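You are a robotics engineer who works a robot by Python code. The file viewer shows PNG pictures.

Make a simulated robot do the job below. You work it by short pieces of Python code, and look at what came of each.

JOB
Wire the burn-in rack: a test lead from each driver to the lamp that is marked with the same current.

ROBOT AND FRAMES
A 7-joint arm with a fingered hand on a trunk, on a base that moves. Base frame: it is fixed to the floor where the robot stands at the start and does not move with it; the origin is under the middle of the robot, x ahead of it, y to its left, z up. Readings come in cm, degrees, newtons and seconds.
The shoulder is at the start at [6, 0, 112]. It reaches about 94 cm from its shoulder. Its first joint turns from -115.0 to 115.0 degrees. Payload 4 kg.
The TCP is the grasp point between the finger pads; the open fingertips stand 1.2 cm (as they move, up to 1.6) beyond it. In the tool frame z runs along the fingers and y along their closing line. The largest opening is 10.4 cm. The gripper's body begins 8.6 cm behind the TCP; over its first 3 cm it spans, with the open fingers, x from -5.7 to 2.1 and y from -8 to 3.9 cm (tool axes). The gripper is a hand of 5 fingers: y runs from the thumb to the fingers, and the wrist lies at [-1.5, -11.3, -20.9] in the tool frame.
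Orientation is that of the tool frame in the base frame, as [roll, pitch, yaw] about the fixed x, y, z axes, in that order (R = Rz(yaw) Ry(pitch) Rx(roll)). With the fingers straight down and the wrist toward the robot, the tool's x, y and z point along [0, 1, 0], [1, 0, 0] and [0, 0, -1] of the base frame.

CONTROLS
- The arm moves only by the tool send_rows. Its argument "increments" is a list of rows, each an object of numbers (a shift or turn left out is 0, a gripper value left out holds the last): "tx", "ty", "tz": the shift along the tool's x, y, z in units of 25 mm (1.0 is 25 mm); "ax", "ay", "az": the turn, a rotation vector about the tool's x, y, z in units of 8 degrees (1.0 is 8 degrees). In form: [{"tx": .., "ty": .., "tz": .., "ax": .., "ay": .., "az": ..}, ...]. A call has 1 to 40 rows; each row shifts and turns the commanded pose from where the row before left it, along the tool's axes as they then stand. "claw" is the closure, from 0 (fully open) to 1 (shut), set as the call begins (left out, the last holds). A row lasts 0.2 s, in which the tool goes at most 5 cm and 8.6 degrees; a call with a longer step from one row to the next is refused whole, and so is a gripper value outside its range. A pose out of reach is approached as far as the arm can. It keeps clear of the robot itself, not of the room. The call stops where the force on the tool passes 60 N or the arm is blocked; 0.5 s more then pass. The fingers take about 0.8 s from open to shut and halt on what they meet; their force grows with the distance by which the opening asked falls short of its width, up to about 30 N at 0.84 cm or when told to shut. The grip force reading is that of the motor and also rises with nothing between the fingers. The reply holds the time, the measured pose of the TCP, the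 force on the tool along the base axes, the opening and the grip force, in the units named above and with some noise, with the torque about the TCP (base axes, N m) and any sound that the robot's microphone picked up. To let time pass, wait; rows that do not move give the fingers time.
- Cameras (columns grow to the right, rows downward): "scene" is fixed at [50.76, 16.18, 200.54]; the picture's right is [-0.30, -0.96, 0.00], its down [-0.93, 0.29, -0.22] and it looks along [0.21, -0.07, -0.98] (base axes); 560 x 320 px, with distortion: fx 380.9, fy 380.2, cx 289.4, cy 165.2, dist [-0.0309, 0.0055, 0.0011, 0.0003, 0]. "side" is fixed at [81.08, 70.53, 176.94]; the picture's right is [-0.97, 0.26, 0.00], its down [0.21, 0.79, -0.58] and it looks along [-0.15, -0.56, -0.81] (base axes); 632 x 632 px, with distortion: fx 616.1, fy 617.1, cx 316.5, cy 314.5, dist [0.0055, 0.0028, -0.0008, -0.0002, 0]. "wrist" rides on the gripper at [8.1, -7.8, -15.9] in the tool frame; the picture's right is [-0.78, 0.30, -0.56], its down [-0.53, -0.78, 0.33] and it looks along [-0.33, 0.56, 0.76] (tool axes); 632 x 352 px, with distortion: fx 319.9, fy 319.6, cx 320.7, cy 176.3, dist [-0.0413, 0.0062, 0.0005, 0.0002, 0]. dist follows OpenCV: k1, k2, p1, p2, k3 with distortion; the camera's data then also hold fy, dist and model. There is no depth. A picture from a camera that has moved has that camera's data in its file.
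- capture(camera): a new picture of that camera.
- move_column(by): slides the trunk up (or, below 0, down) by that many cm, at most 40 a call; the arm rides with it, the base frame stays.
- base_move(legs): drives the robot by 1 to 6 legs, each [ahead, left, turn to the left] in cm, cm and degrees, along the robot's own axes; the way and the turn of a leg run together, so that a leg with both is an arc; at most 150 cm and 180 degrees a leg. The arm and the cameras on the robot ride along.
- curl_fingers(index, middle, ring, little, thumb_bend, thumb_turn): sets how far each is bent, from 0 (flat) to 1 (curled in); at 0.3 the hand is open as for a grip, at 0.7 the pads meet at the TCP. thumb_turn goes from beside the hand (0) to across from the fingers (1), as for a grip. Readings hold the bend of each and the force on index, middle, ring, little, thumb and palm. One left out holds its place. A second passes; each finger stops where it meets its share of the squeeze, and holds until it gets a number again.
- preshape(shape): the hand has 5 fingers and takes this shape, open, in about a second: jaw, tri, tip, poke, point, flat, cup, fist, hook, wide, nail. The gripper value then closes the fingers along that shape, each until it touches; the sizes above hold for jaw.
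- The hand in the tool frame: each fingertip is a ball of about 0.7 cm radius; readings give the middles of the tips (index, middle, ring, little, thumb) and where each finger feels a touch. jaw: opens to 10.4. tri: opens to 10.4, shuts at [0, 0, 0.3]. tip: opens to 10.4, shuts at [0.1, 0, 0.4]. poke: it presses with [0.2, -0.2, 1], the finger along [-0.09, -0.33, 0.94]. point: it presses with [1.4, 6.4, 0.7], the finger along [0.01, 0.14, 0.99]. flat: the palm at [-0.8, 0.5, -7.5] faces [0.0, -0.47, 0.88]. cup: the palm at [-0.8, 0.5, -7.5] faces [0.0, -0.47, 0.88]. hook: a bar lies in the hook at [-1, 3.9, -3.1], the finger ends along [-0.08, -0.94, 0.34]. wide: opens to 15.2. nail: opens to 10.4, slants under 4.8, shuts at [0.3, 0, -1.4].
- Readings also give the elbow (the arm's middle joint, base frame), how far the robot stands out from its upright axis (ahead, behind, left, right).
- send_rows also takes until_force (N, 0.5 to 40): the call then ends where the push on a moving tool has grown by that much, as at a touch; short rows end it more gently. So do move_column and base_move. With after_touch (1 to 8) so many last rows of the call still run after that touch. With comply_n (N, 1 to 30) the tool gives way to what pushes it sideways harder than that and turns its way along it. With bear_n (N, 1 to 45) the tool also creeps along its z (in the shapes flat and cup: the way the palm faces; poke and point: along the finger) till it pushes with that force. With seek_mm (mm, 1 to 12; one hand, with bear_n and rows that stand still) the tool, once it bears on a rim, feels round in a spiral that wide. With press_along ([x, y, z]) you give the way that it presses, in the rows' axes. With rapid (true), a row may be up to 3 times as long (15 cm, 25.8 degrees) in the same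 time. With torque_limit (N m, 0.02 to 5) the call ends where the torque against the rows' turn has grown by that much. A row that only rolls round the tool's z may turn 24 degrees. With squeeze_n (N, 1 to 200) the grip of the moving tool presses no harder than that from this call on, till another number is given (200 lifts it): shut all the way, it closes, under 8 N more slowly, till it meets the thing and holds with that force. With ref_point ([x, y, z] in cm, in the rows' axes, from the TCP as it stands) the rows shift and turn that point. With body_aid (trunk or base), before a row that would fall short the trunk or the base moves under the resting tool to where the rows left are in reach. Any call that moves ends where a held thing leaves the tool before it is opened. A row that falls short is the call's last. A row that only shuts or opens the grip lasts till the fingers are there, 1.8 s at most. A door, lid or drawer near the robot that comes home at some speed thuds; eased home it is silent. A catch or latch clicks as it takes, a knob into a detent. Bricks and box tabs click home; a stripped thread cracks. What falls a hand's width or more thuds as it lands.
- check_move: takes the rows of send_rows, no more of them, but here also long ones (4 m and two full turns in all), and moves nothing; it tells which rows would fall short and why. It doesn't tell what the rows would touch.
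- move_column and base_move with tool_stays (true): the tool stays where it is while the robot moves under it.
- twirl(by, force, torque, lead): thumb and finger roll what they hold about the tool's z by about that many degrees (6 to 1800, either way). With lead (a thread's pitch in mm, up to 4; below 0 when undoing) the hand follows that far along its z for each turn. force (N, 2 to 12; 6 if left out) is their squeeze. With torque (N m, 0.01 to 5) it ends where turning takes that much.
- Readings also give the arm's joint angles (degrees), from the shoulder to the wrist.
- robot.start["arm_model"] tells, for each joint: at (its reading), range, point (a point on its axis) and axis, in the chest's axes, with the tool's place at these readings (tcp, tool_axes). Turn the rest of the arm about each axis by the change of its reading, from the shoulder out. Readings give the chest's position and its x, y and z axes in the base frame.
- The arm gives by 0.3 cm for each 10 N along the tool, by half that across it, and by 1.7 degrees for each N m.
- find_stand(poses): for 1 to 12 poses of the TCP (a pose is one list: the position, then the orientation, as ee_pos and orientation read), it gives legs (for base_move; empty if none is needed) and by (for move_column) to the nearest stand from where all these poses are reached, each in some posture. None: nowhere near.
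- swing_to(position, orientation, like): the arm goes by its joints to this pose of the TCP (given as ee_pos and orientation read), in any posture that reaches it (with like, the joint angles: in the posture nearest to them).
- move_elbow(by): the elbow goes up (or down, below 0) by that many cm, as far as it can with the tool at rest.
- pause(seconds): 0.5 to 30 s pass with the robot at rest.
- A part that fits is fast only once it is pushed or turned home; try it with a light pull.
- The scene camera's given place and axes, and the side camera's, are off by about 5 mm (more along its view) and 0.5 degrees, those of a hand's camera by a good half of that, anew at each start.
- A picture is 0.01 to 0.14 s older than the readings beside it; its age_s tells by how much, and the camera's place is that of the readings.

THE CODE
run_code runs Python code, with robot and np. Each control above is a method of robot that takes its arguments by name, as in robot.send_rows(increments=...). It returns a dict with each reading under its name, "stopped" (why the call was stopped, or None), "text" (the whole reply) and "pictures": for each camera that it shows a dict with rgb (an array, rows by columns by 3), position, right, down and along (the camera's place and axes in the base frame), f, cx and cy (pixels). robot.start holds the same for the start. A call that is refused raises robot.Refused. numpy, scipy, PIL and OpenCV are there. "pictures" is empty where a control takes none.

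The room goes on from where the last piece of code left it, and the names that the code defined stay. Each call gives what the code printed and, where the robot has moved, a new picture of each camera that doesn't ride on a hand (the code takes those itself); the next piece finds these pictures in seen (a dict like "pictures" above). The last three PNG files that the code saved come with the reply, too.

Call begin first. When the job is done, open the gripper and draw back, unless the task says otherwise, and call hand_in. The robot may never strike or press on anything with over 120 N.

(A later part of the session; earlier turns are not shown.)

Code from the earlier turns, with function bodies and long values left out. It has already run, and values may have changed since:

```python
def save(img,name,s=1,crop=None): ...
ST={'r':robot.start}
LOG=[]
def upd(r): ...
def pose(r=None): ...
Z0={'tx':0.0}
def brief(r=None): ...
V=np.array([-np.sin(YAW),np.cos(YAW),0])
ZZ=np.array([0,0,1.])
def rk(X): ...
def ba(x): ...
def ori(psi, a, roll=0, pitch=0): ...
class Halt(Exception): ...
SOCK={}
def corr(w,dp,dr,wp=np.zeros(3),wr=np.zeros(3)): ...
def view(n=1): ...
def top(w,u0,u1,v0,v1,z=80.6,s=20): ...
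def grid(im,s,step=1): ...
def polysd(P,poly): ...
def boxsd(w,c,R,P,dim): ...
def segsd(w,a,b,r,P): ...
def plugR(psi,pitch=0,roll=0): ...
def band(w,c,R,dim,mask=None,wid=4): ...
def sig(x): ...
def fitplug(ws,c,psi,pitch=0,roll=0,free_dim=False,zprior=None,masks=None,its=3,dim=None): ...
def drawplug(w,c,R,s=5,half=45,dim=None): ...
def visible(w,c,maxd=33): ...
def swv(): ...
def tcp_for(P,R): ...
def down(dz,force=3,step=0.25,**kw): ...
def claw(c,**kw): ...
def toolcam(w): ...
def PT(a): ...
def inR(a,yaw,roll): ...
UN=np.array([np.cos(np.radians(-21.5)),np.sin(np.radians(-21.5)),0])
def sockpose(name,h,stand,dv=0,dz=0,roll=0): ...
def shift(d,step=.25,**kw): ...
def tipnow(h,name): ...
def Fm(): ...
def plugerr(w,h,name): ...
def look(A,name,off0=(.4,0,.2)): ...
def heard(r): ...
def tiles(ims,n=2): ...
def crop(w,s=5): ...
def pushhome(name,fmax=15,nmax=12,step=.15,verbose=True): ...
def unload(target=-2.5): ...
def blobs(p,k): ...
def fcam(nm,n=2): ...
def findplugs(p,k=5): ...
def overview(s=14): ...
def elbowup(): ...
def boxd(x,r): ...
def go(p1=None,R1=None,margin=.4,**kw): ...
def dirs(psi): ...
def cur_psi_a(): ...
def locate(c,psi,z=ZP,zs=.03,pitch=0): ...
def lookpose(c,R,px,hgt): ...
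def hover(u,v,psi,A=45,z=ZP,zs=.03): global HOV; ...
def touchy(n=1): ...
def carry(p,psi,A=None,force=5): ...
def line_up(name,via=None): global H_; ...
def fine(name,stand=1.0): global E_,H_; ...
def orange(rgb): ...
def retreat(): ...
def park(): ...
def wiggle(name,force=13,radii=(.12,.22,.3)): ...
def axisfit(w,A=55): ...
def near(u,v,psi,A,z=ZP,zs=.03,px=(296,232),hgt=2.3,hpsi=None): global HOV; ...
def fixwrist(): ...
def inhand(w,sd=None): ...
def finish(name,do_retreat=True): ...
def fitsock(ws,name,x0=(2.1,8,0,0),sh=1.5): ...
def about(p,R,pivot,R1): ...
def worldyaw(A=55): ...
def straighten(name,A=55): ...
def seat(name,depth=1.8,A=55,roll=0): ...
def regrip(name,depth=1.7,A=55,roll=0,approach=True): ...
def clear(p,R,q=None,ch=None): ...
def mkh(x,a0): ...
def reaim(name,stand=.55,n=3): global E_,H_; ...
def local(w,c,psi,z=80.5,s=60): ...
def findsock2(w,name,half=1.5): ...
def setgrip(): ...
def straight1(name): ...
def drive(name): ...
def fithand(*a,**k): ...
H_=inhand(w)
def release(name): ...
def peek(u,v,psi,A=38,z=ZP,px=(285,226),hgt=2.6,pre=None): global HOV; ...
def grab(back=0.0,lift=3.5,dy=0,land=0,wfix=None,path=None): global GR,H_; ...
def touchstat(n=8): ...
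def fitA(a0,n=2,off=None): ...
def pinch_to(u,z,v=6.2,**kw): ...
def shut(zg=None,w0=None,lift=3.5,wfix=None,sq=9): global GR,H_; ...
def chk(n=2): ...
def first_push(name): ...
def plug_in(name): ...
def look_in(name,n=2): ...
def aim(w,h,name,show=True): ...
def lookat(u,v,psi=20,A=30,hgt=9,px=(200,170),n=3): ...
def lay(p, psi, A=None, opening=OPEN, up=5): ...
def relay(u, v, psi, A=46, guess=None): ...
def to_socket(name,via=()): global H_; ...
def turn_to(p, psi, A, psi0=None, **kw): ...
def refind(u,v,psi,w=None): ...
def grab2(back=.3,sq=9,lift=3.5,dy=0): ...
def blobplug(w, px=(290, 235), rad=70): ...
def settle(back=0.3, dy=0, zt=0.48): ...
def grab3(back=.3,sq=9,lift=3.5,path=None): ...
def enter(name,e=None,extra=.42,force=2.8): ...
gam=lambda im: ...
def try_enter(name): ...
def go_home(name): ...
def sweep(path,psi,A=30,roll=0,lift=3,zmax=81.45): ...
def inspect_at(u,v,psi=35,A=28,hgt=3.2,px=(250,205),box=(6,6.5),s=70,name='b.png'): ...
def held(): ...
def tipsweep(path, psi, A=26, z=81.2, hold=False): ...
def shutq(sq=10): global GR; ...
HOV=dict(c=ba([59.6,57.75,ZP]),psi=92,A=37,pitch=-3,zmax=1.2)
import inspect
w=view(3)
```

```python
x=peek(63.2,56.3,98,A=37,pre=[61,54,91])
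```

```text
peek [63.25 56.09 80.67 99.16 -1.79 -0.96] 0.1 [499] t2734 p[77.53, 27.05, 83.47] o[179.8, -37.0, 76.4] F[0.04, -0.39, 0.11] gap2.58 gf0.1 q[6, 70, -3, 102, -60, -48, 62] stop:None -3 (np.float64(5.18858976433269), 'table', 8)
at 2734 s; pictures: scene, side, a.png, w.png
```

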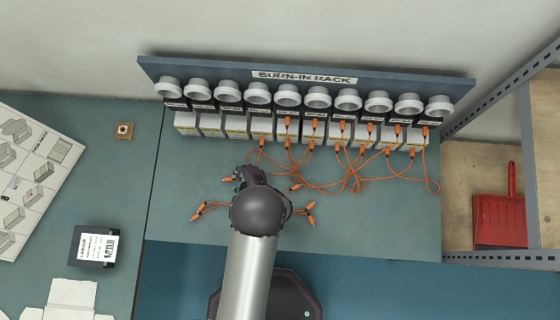

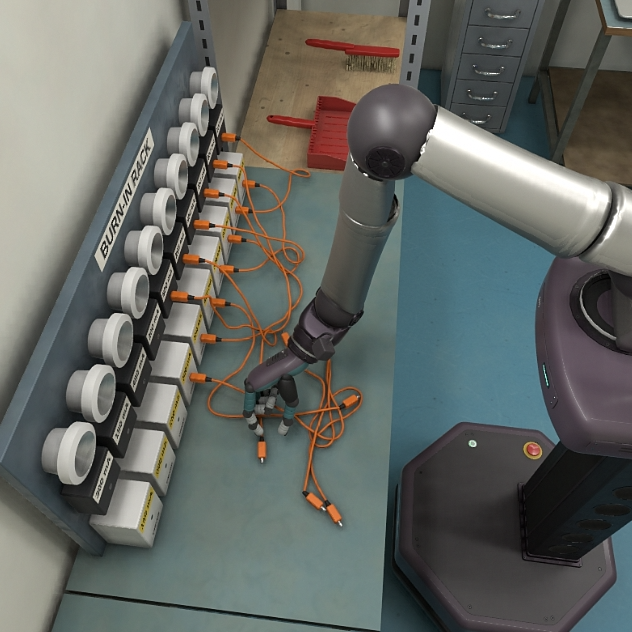

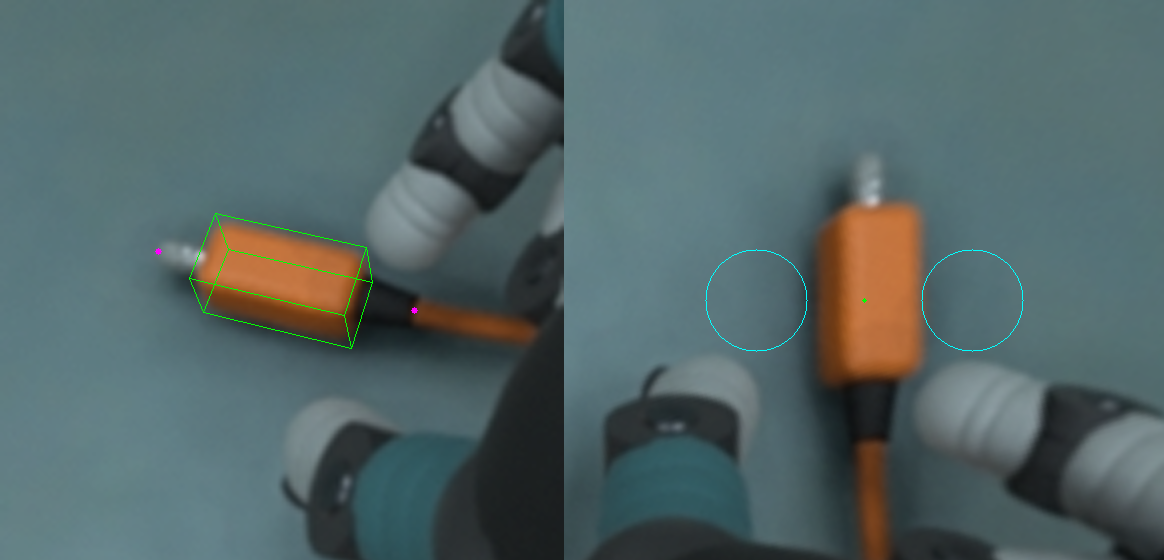

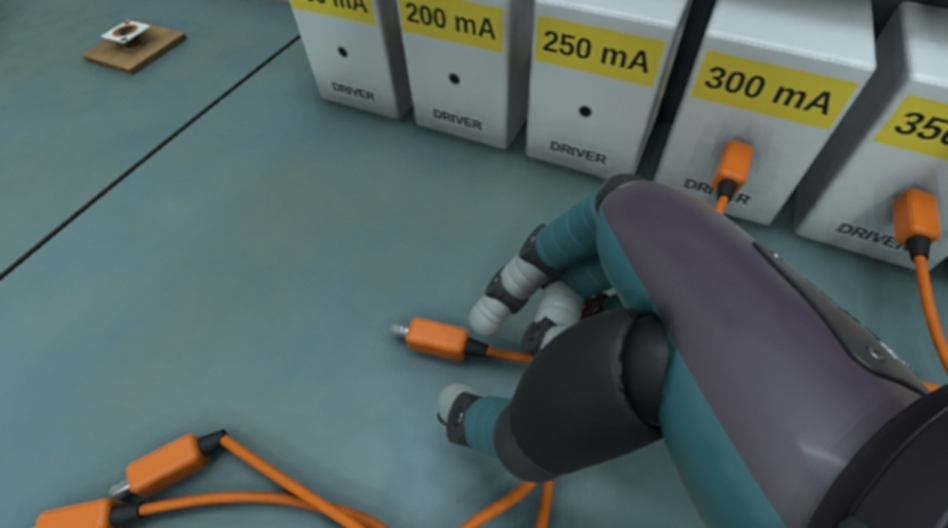

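```python
grab3(back=.4,sq=13,lift=3.2)
carry(ba([66,55.5,84.3]),55);chk(1)
carry(ba([68.5,54.5,84.8]),10);w,h=chk();save(w,'w.png',1.5)
```

```text
down z 81.27 [0.0, 0.0, 0.0, 0.0, 0.2, 0.0] [None, None, None, None, [-0.52, -2.15, 1.14]]
 at [63.37 55.4  81.26] [0.0, 0.1, 0.0, 0.0, 0.0, 0.1]
  bottom z 81.28 [63.28 56.14 80.66 99.01 -2.69 -0.4 ] 0.1 err 0.07 0.03 [0.0, 0.0, 0.0, 0.0, 1.8, 0.0]
 shut 0.23 12.8 [15.0, 0.0, 0.0, 0.0, 17.6, 0.0] [[0.07, 0.56, 0.47], None, None, None, [-0.06, -0.84, 0.5]]
 held [ 0.64 -0.25  0.62 38.08 -5.73 -5.69] 0.08 w0 0.61 gf 5.6 gap 0.13 F [-0.08  0.07 -0.09] [0.08, 0.96, 0.52] [-0.11, -1.35, 0.37]
  chk [65.9 55.4 84.1] [ 0.66 -0.24  0.66 37.97 -6.45 -4.98] 0.08 F [-0.13 -0.3   0.06] f 7.7 0.13 [0.08, 0.96, 0.52] [-0.11, -1.35, 0.37]
  chk [68.5 54.5 84.9] [ 0.67 -0.25  0.64 35.44 -7.56 -2.34] 0.09 F [ 0.16  0.36 -0.58] f 8.1 0.24 [0.08, 0.96, 0.52] [-0.05, -1.3, 0.34]
at 2754 s; pictures: scene, side, b.png, w.png
```

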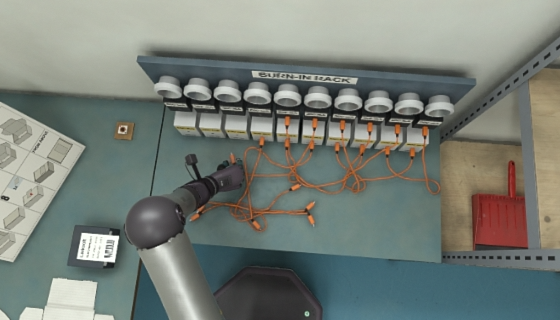

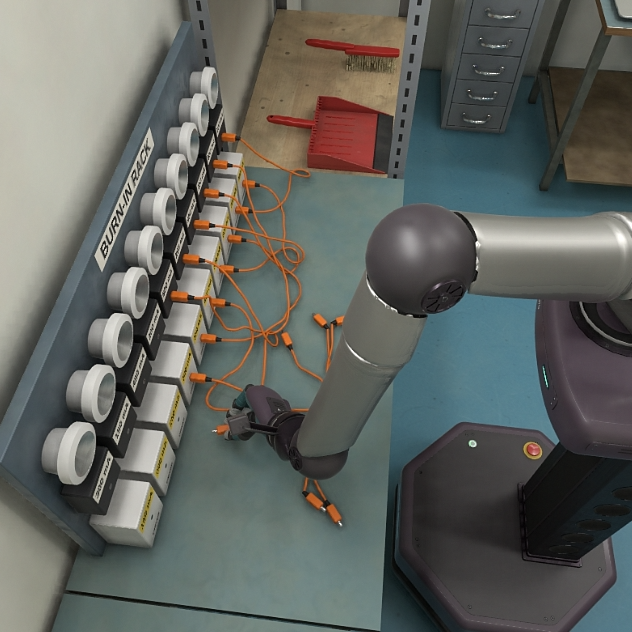

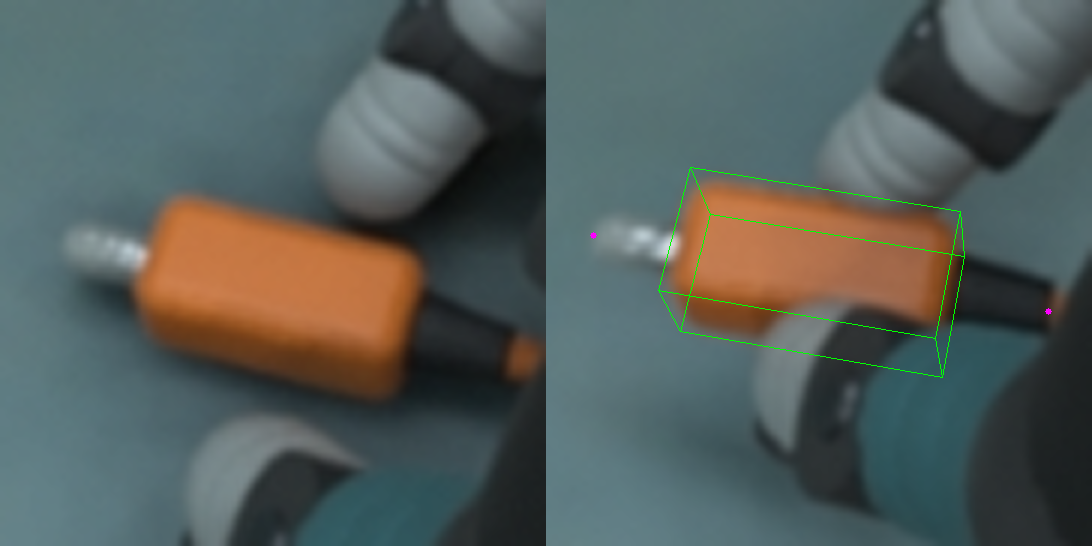

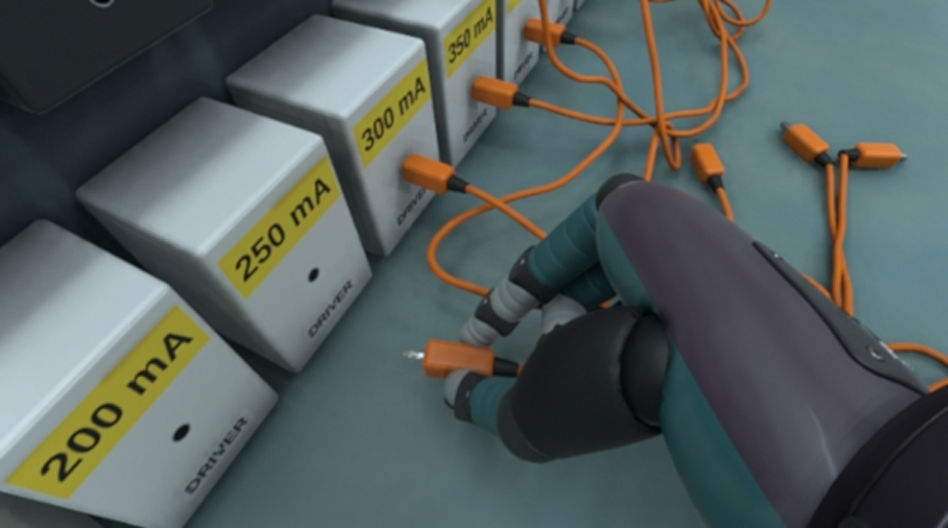

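```python
GR['A']=36
to_socket('D3');try_enter('D3')
```

```text
chk [71.1 54.2 85.1] [ 0.7  -0.26  0.63 31.43 -7.01 -0.34] 0.09 F [-0.08 -0.02 -0.01] f 8.3 0.28 [0.08, 0.96, 0.52] [-0.05, -1.3, 0.34]
 b [ 0.68 -0.3   0.62 30.87 -5.03 -0.09] 0.08
 c [ 0.66 -0.33  0.62 30.89 -5.47  0.28] 0.09 aim [ 1.28  0.17 -0.02] 0.96 [-1.47  0.77] F [-0.12 -0.12  0.18] t2763 p[87.44, 23.1, 85.11] o[179.7, -30.9, -26.2] F[-0.16, -0.07, 0.18] gap0.19 gf5.6 q[-20, 73, 9, 76, 105, -58, 6] stop:None 9
  reaim [ 0.63 -0.36 -0.13] side 0.29 0.88
  reaim [0.54 0.16 0.09] side -0.12 0.92
  reaim [ 0.52  0.04 -0.06] side -0.06 0.92
 enter depth 0.25 [ 0.44 -0.08  0.07] F [-2.11 -0.47 -0.71] [] 
 in [ 0.64 -0.27  0.63 31.85 -9.49 -3.66] 0.12 centre [-1.99 -0.28  0.04] yaw 4.7 pitch -1.2 tcp [-2.64 -0.5   0.68] F [-2.48 -0.45 -0.17] f 12.8
at 2773 s; pictures: scene, side, a.png, w.png, b.png
```

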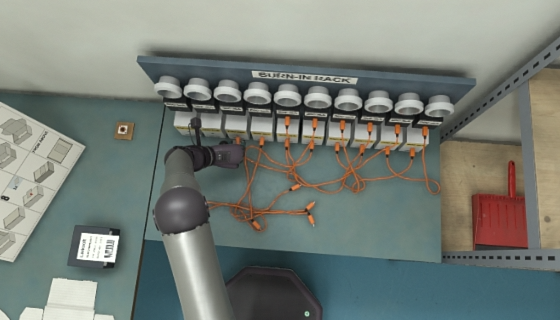

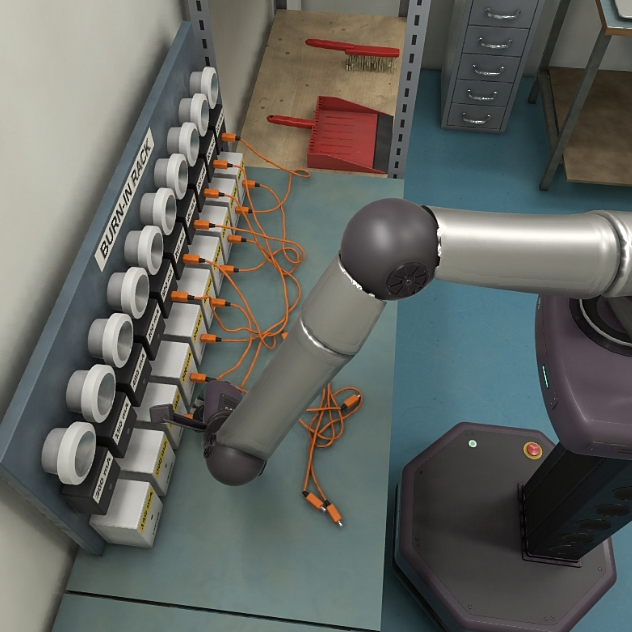

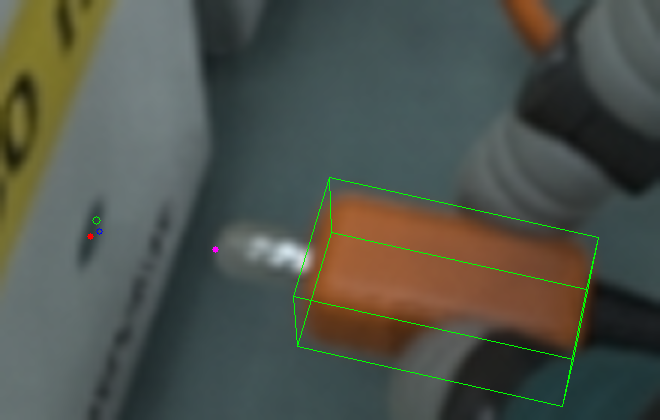

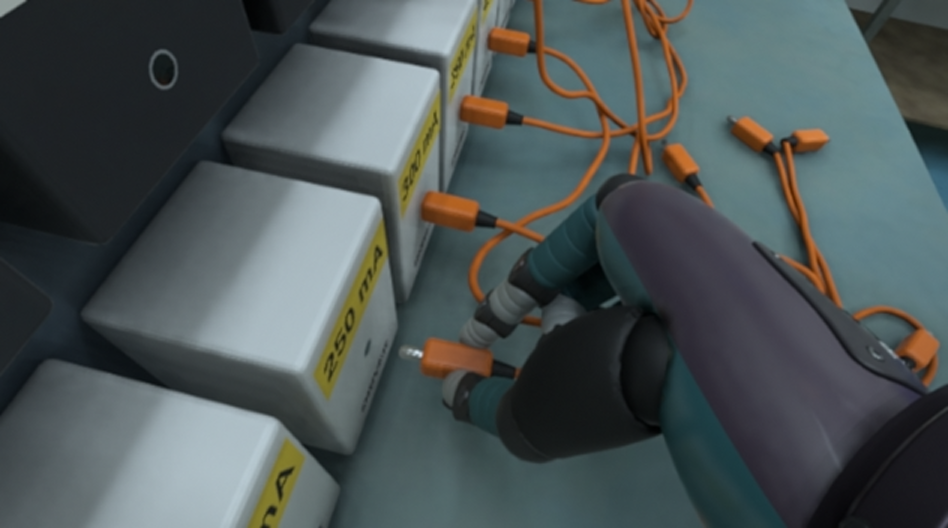

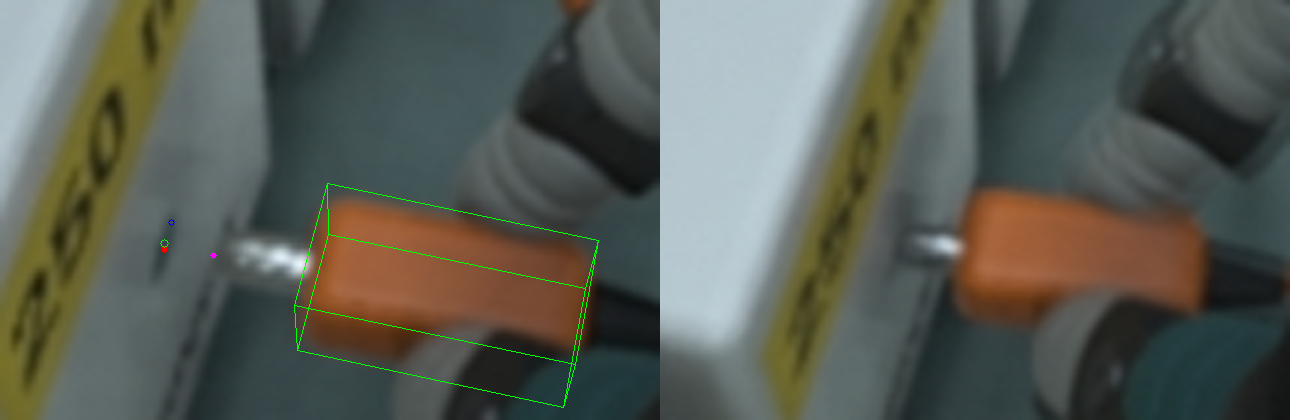

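```python
go_home('D3')
```

```text
push [(-2.4, 1.6, -0.2, -2.41), (-5.1, 1.2, 0.5, -2.45), (-6.9, 1.5, 0.8, -2.41), (-9.5, 2.0, 2.0, -2.34)]
 in [ 0.4  -0.29  0.61 30.33 -7.59 -1.32] 0.13 centre [-1.92 -0.2   0.07] yaw 2.9 pitch 0.1 tcp [-2.34 -0.45  0.69] F [-9.82  1.95  1.71] f 16.7
 wiggle 0.1 [-10.89   1.71   2.9 ] [-2.15 -0.36  0.52] [] None
   [ 0.38 -0.26  0.62 30.52 -6.09  0.68] 0.14 centre [-1.77 -0.13 -0.1 ] yaw 1.4 pitch -0.0 [-10.73   1.53   2.47] 24.5 [-0.14 -1.24  0.27]
 wiggle 0.1 [-12.99   1.85   3.4 ] [-2.14 -0.26  0.57] [] None
   [ 0.35 -0.24  0.63 30.86 -5.82  0.83] 0.14 centre [-1.79 -0.04 -0.07] yaw 1.2 pitch -0.6 [-12.45   2.03   2.68] 24.7 [-0.14 -1.24  0.27]
 wiggle 0.14 [-13.86   2.15   4.8 ] [-1.85 -0.4   0.64] [] None
   [ 0.36 -0.31  0.61 29.65 -5.63 -3.2 ] 0.16 centre [-1.43 -0.11 -0.01] yaw 0.9 pitch 0.7 [-13.22   1.97   4.28] 25.8 [-0.14 -1.24  0.27]
D3 no snap, still holding
at 2801 s; pictures: scene, side, b.png
```

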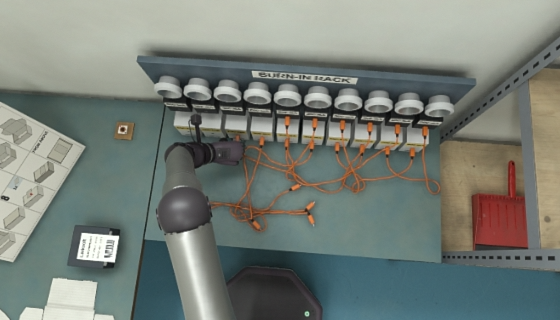

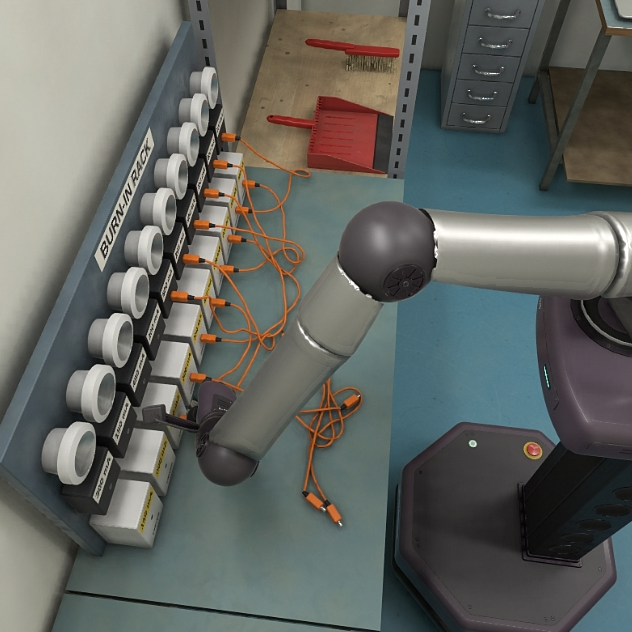

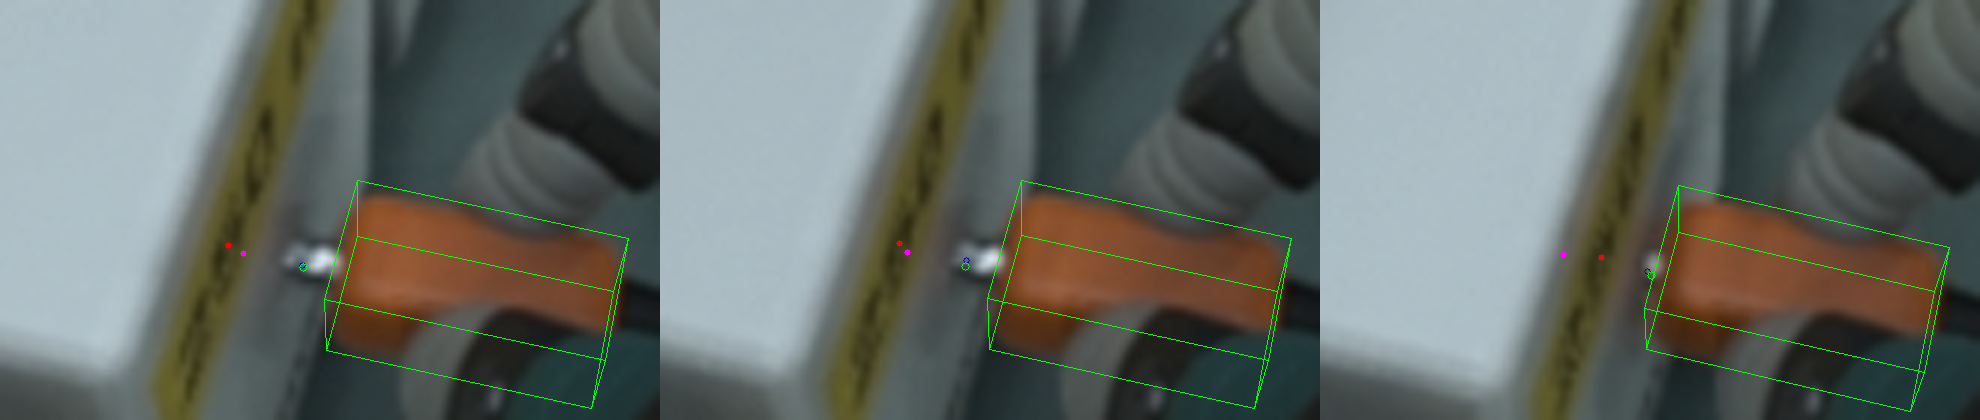

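```python
shift(ZZ*.08+V*.03);print(Fm())
snap=wiggle('D3',force=14,radii=(.12,))
w,h=look_in('D3');save(crop(w,6),'b.png');print(snap)
if snap: release('D3')
```

```text
[-11.59   2.06   3.56]
 wiggle 0.12 [-14.68   2.58   5.7 ] [-1.64 -0.29  0.62] [] None
 in [ 0.34 -0.32  0.58 31.85 -5.16 -5.24] 0.17 centre [-1.28 -0.01  0.04] yaw 0.4 pitch -1.5 tcp [-1.64 -0.29  0.62] F [-14.22   2.7    4.1 ] f 25.7
False
at 2807 s; pictures: scene, side, b.png
```

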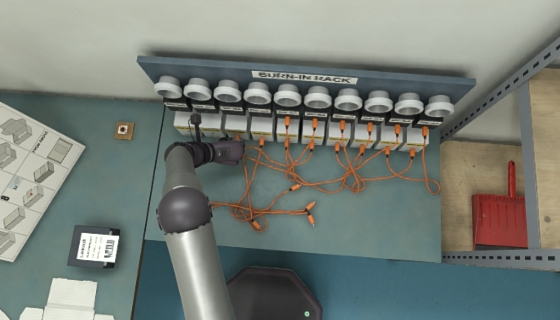

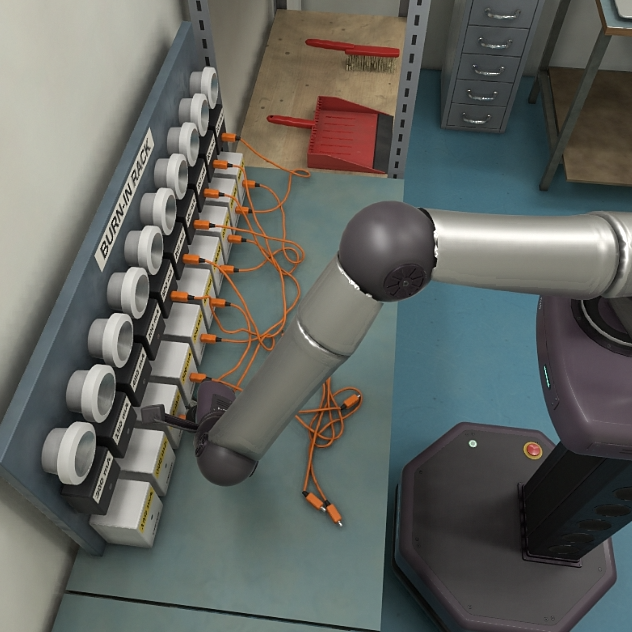

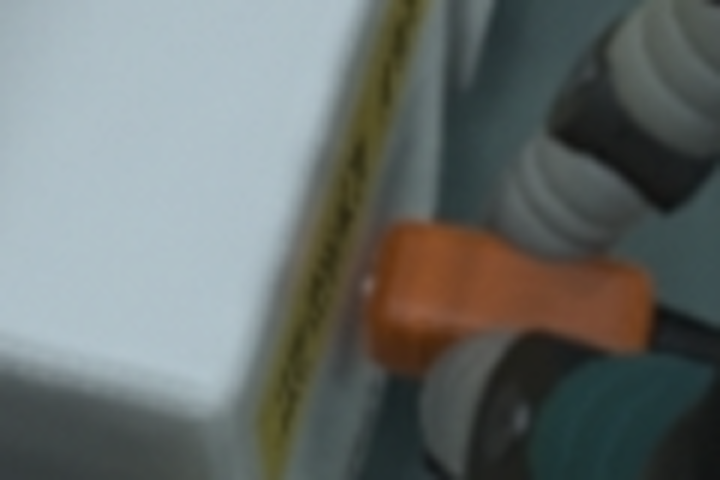

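```python
r=shift(ZZ*.12+V*.05);print(heard(r),Fm(),heard(ST['r']))
snap=wiggle('D3',force=14,radii=(.12,))
w,h=look_in('D3');save(crop(w,6),'b.png');print(snap)
if snap: release('D3')
```

```text
[] [-14.09   2.27   3.  ] []
 wiggle 0.12 [-14.08   2.7    3.  ] [-1.68 -0.25  0.7 ] [] None
 in [ 0.34 -0.31  0.58 32.27 -4.74 -5.01] 0.17 centre [-1.32  0.05  0.12] yaw -0.1 pitch -2.0 tcp [-1.68 -0.23  0.7 ] F [-13.76   2.27   1.75] f 24.2
False
at 2813 s; pictures: scene, side, b.png
```

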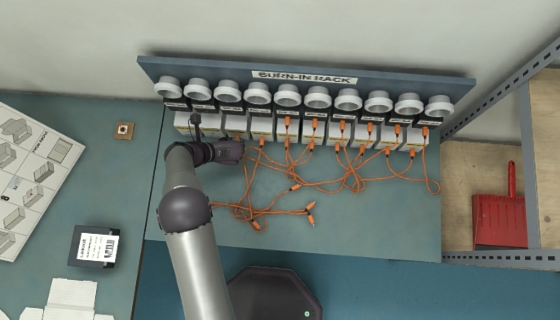

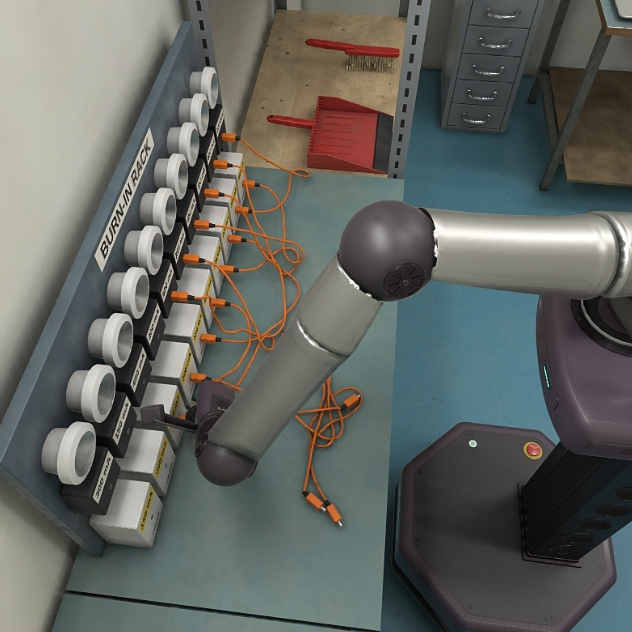

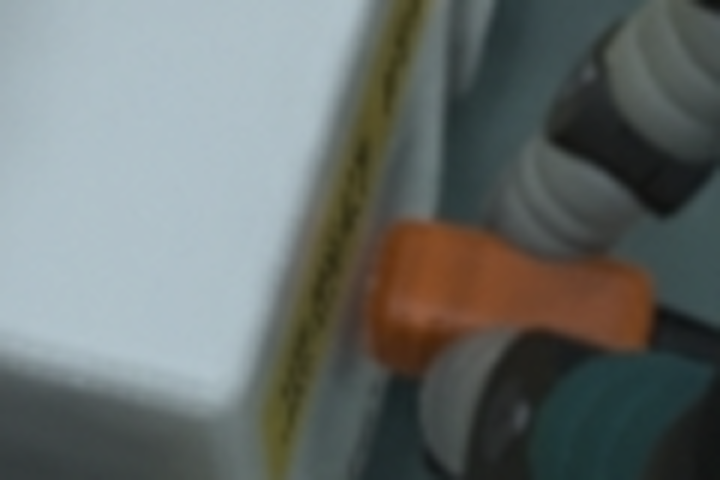

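```python
shift(ZZ*.06+V*.08)
snap=wiggle('D3',force=17,radii=(.12,))
w,h=look_in('D3');save(crop(w,6),'b.png');print(snap,ST['r']['finger forces'],ST['r'].get('touch'))
if snap: release('D3')
```

```text
wiggle 0.12 [-15.09   0.91   3.1 ] [-1.23 -0.36  0.65] [] None
 in [ -0.18  -0.23   0.59  32.25 -11.69  -1.65] 0.19 centre [-1.39 -0.11  0.06] yaw 6.2 pitch -1.9 tcp [-1.23 -0.36  0.65] F [-14.7    0.56   3.72] f 25.4
False [25.4, 0.1, 0.1, 0.0, 27.5, 0.0] [[0.0, 0.65, 0.6], None, None, None, [-0.53, -0.61, 0.24]]
at 2818 s; pictures: scene, side, b.png
```

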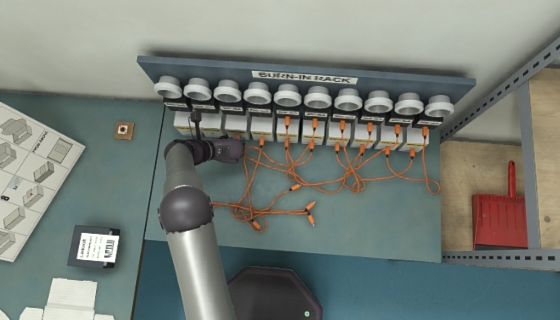

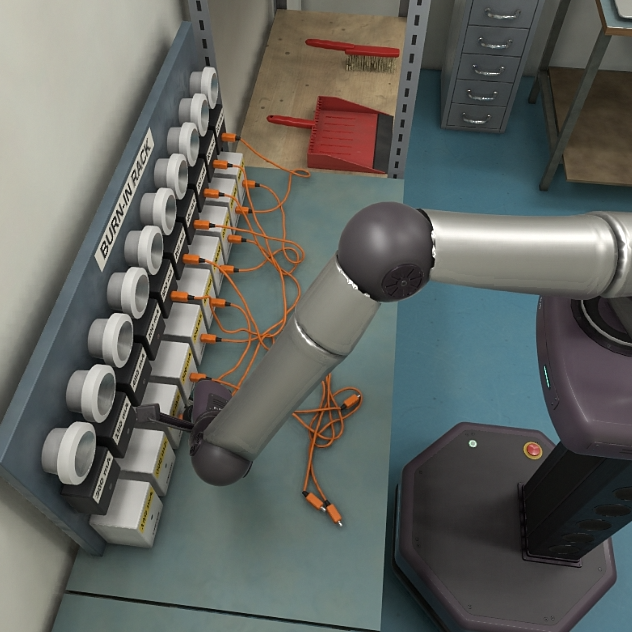

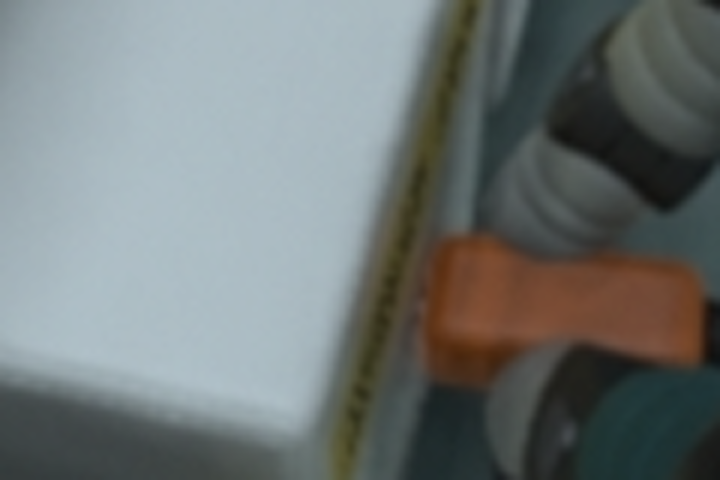

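```python
unload(-2.5);print(Fm(),brief())
```

```text
[-3.06  1.39  1.31] t2825 p[90.2, 22.29, 85.19] o[179.7, -30.7, -26.3] F[-2.33, 2.42, 1.31] gap0.08 gf23.7 q[-18, 75, 11, 69, 105, -60, 1] stop:None
at 2825 s; pictures: scene, side
```

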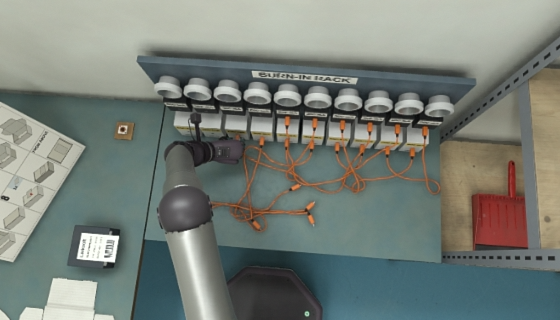

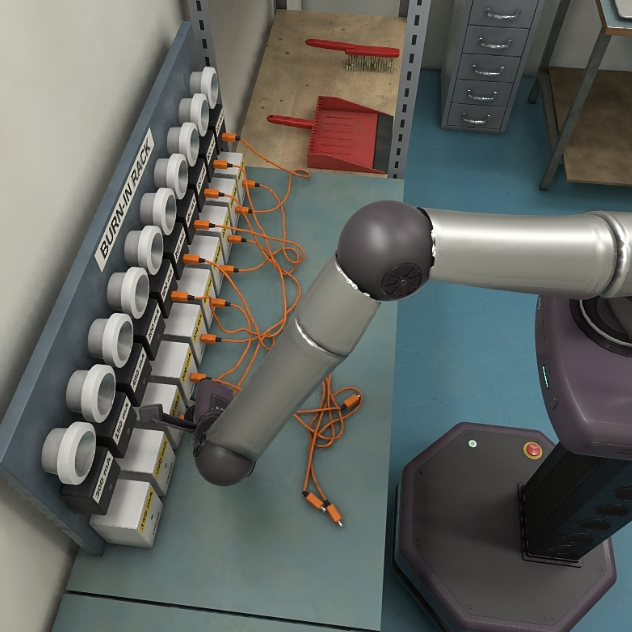

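```python
unload(-1.5);r=claw(.74);print(heard(r))
shift(-UN*.6)
p1,R1=about(*pose(),SOCK['D3']-UN*1.8,ori(0,46));go(p1,R1,step=.3,ang=3,quiet=True,fix=False,until_force=3)
w=view(2);save(crop(w,6),'b.png');save(w,'w.png',1.5);print(rk(pose()[0]-SOCK['D3']),ST['r']['finger forces'])
```

```text
[]
[-2.16 -0.45  0.79] [0.1, 0.0, 0.0, 0.0, 0.1, 0.1]
at 2833 s; pictures: scene, side, b.png, w.png
```

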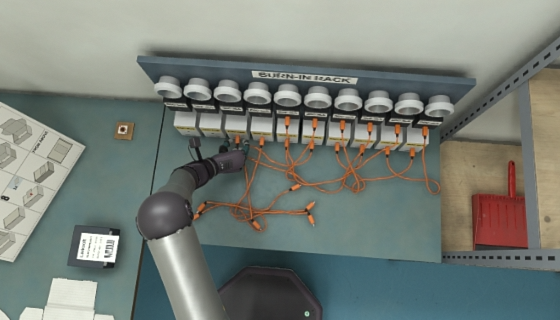

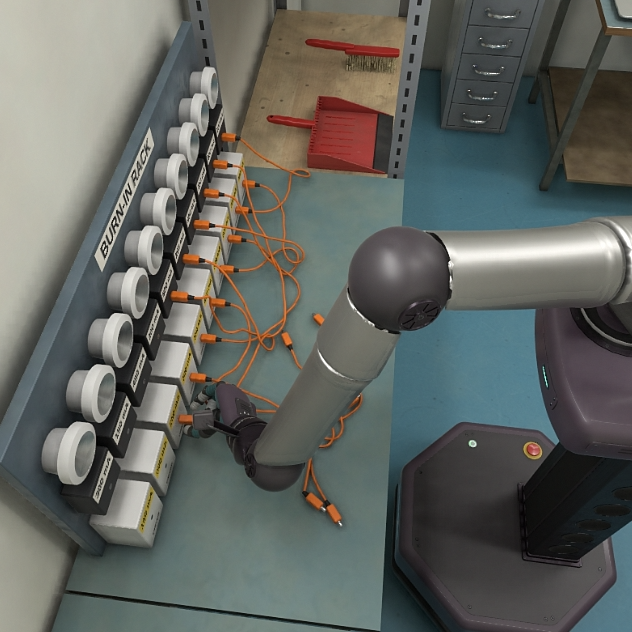

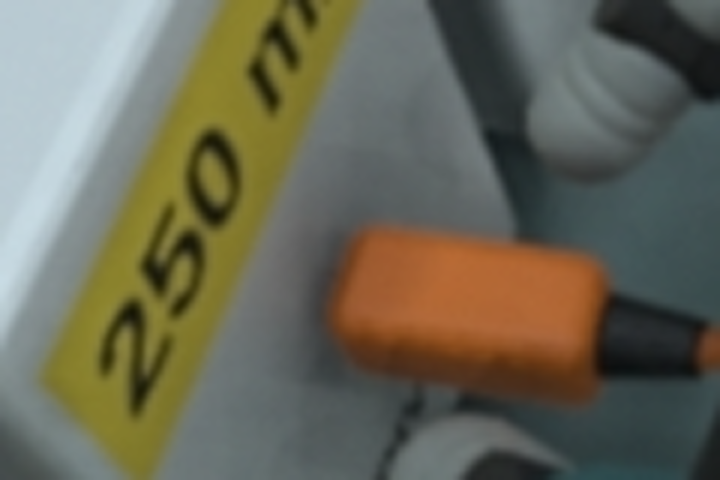

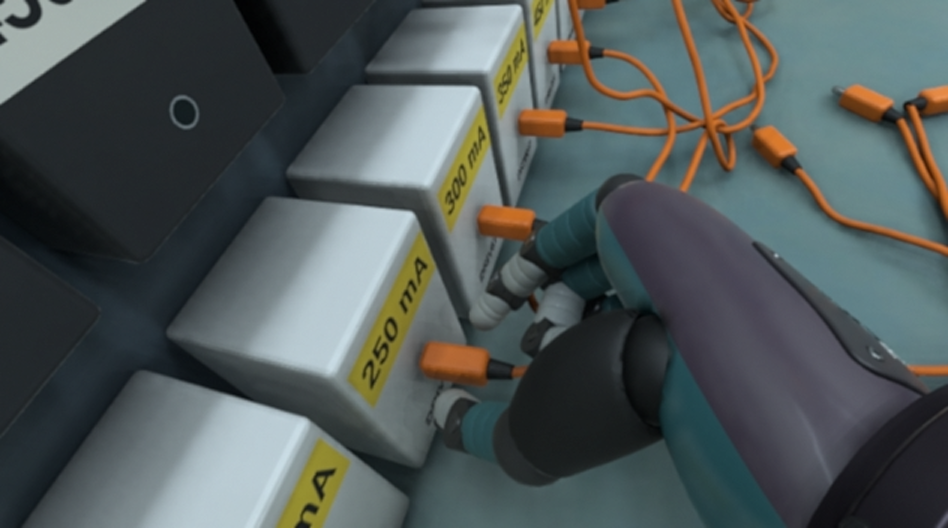

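```python
snap=seat('D3',depth=1.6,A=50)
```

```text
regrip gap 0.64 gf 23.7 [ 0.97 -0.24  0.21] [[0.17, 0.73, 0.41], None, None, None, [-0.01, -0.55, 0.25]]
  yaw 4.3 rms 0.09 [ 0.69  0.08  0.26 49.54 -4.23 -4.11] [ 0.8  -0.3   0.06] [[0.14, 0.74, 0.37], None, None, None, [0.04, -0.6, 0.31]]
  yaw 1.5 rms 0.10 [ 0.69  0.13  0.29 49.6  -5.63 -4.23] [ 0.41 -2.13 -0.29] [[0.12, 0.8, 0.38], None, None, None, [-0.02, -0.46, 0.27]]
 push [(-1.4, -2.8, 0.2, -1.95), (-3.6, -1.8, 0.2, -1.95), (-7.3, -2.1, 0.1, -1.84), (-9.4, -2.5, 0.2, -1.85), (-11.8, -2.0, 2.3, -1.83), (-14.0, -1.5, 2.5, -1.8)]
 wiggle 0.1 [-12.65  -2.     3.7 ] [-1.83  0.17  0.11] [] None
  yaw 0.6 rms 0.10 [ 0.66  0.17  0.31 49.66 -5.03 -2.51] [-4.76 -1.45 -0.12] [[0.1, 0.86, 0.34], None, None, None, [0.0, -0.47, 0.38]]
 wiggle 0.14 [-12.65  -1.46   2.1 ] [-1.81  0.09  0.05] [] None
  yaw 0.6 rms 0.10 [ 0.66  0.16  0.32 49.78 -4.85 -3.77] [-4.1  -2.29  0.11] [[0.04, 0.85, 0.39], None, None, None, [0.05, -0.46, 0.29]]
D3 no snap, still holding
at 2867 s; pictures: scene, side
```

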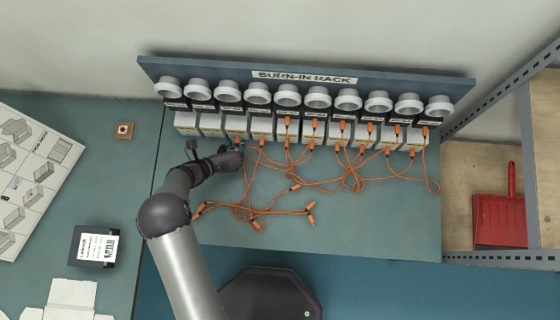

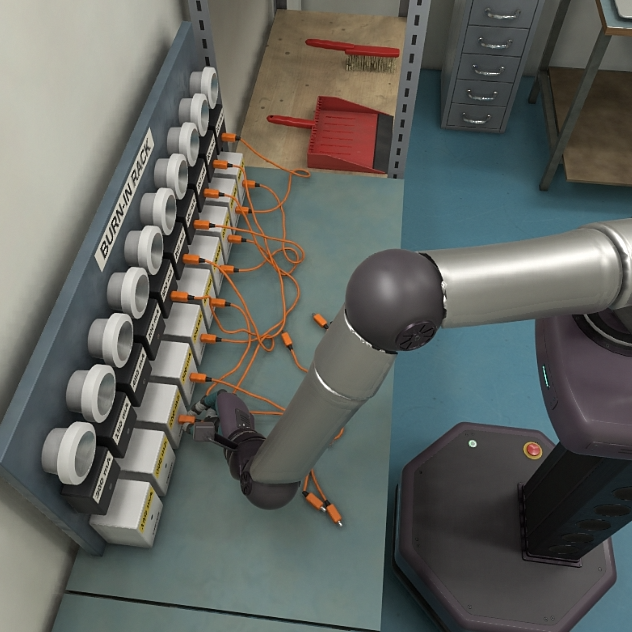

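```python
w,h=look_in('D3');ims=[crop(w,5)]
for k in range(8):
    r=shift(-UN*.1,step=.08);hs=heard(r);F=Fm();hs+=heard(ST['r'])
    print(F,rk(pose()[0]-SOCK['D3']),hs)
    if F[0]>6: break
w,h=look_in('D3');ims.append(crop(w,5));save(np.hstack(ims),'b.png')
```

```text
in [ 0.53  0.2   0.6  47.23 -6.25 -3.74] 0.1 centre [-1.18 -0.21 -0.31] yaw 2.0 pitch 2.7 tcp [-1.86  0.04  0.09] F [-4.08 -2.17 -0.2 ] f 24.0
[-1.94 -3.42 -0.18] [-1.92  0.21  0.22] []
[-0.03 -2.99 -0.63] [-1.94  0.21  0.23] []
[ 2.26 -3.44  0.42] [-1.96  0.21  0.24] []
[ 1.95 -3.6  -0.13] [-1.98  0.08  0.17] []
[ 4.19 -2.82  0.34] [-2.01  0.07  0.14] []
[ 4.31 -3.75 -0.56] [-2.03  0.1   0.18] []
[ 6.74 -3.09  0.3 ] [-2.03  0.1   0.24] []
 in [ 0.65  0.13  0.6  47.83 -5.32 -3.78] 0.09 centre [-1.24 -0.09 -0.12] yaw 1.0 pitch 2.5 tcp [-2.03  0.1   0.24] F [ 6.87 -2.88 -0.21] f 23.9
at 2877 s; pictures: scene, side, b.png
```

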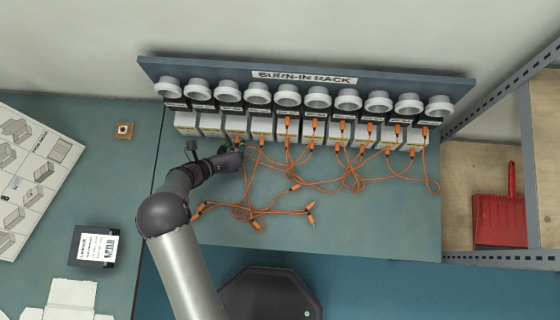

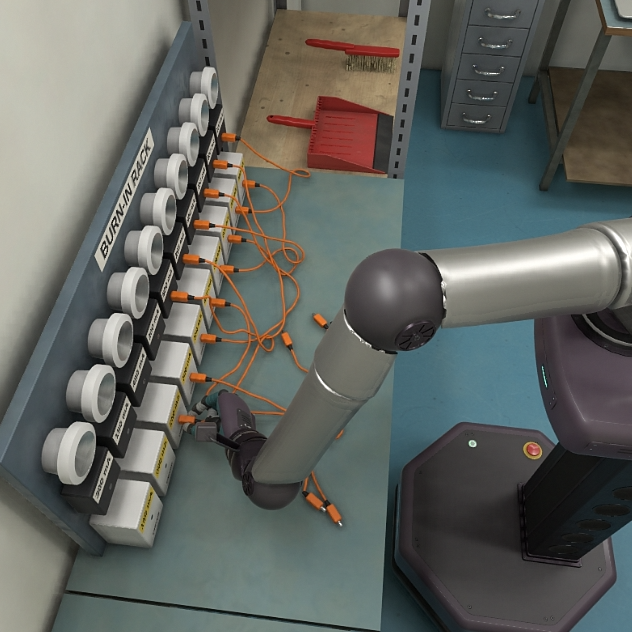

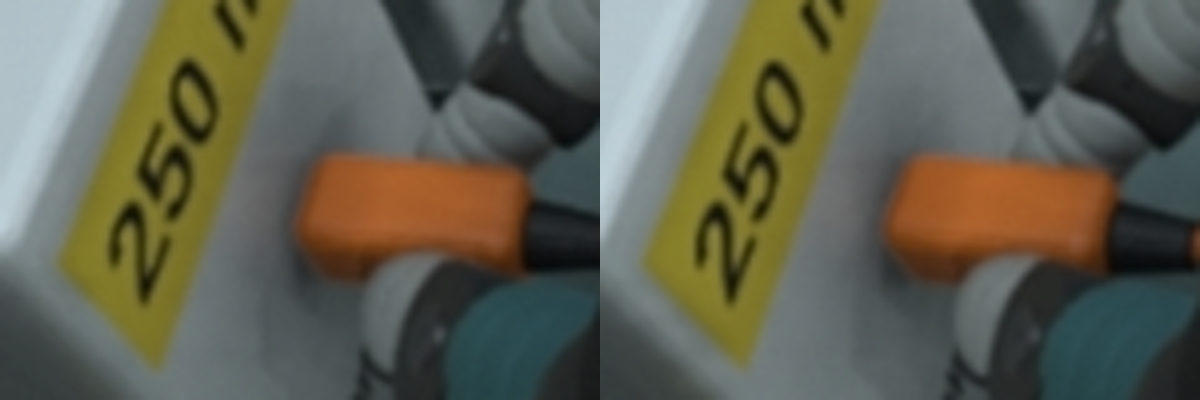

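```python
shift(UN*.4-V*.1,step=.1);print(Fm())
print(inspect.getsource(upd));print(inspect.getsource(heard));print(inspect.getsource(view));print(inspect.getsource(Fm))
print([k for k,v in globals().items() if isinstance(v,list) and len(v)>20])
```

```text
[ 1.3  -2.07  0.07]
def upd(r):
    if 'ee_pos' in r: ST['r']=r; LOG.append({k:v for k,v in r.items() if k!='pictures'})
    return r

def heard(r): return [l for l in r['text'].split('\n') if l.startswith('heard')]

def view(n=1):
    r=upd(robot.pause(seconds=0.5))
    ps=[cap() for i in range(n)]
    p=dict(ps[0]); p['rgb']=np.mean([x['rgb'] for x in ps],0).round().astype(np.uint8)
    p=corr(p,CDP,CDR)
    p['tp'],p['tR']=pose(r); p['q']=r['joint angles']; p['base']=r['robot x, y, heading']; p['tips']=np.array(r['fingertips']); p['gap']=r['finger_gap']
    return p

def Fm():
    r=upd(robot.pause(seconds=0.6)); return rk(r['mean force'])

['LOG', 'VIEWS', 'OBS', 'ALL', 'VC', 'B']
at 2878 s; pictures: scene, side
```

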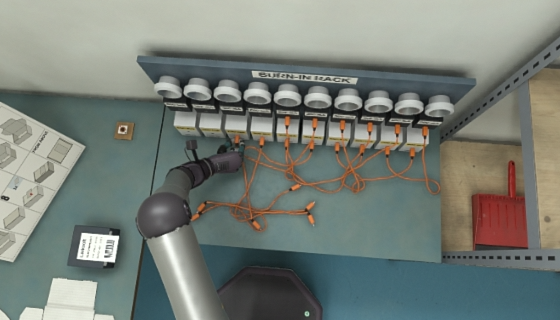

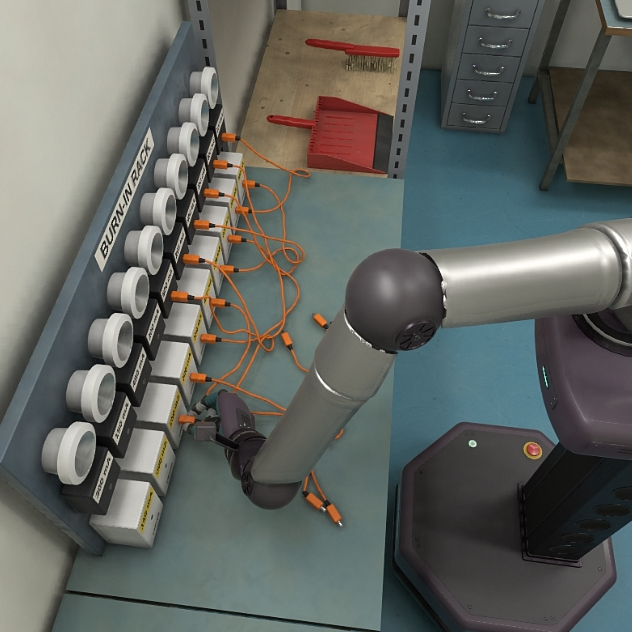

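```python
tk=[k for k in LOG[-1] if 'time' in k or k=='t'];print(tk,len(LOG))
for r in LOG:
    h=heard(r)
    if h: print(r[tk[0]] if tk else '',np.round(rk(r['ee_pos']),1),h)
```

```text
['t'] 2206
237.2 [75.4 38.  84.8] ['heard: snap']
353.6 [78.3 14.1 97. ] ['heard: snap']
460.1 [75.2 -1.9 84.7] ['heard: snap']
620.6 [75.2  6.3 84.7] ['heard: snap']
911.4 [75.1 21.9 84.6] ['heard: snap']
1037.3 [75.3 13.9 84.7] ['heard: snap']
1246.3 [78.7 -1.7 96.9] ['heard: snap']
1484.1 [78.7  6.1 97. ] ['heard: snap']
1604.9 [78.5 22.1 97. ] ['heard: snap']
1928.8 [75.1 30.  84.7] ['heard: snap']
2220.5 [78.2 38.  97. ] ['heard: snap']
2537.1 [78.2 30.  97. ] ['heard: snap']
2644.3 [75.5 46.1 84.9] ['heard: snap']
2800.6 [75.3 53.8 85.1] ['heard: snap']
at 2878 s; pictures: none, as the robot has not moved
```

```python
def snapped(n0): return any('snap' in x for r in LOG[n0:] for x in heard(r))
def drive(name,n0=None):
    ims=[];n0=len(LOG) if n0 is None else n0
    upd(robot.send_rows(increments=[Z0]*3,claw=1.0,squeeze_n=24))
    for force,rad in [(10,.1),(13,.1),(14,.14)]:
        straight1(name)
        if force==10: shift(-ZZ*.04)
        wiggle(name,force=force,radii=(rad,))
        w=view(2);h=inhand(w,sd=(.5,.1,.1,5,5,5));print('  ',h['x'],round(h['rms'],2),*plugerr(w,h,name),rk(ST['r']['mean force']),ST['r']['finger forces'][0],w['tips'][4]);ims.append(aim(w,h,name)[3])
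        if snapped(n0) or h['x'][0]<H_['x'][0]-.55: break
    save(np.hstack(ims),'b.png');return snapped(n0)
def go_home(name):
    n0=len(LOG)
    shift(UN*.3,step=.1,until_force=3)
    upd(robot.send_rows(increments=[Z0]*3,claw=1.0,squeeze_n=15));setgrip()
    snap,F=pushhome(name,fmax=8,nmax=7);w,h=look_in(name);snap=snapped(n0)
    if snap or drive(name,n0):
        if snap: pushhome(name,fmax=10,nmax=3)
        print(name,'SNAP');release(name);return True
    print(name,'no snap, still holding');return False
pushhome('D3',fmax=7,nmax=5)
release('D3')
turn_to(ba([58,52,93]),10,28);elbowup()
turn_to(ba([50,45,92]),20,28)
w=view(3);save(w,'w.png',2);overview()
```

```text
push [(-1.3, -3.1, -0.4, -1.99), (-3.5, -2.4, 0.2, -1.89), (-5.0, -2.4, -0.3, -1.95), (-9.1, -2.9, 0.2, -1.91)]
0:(50.4,65.3,129) 1:(53.6,63.8,148) 2:(76.8,52.5,-3) 3:(49.3,45.6,-135) 4:(76.8,44.2,-8) 5:(76.8,35.9,-8) 6:(62.4,34.3,-60) 7:(56.7,29.4,-43) 8:(52.4,28.9,-156) 9:(77.0,27.6,-9) 10:(77.0,19.3,-14) 11:(76.8,11.0,-10)
at 2895 s; pictures: scene, side, c.png, w.png, ov.png
```

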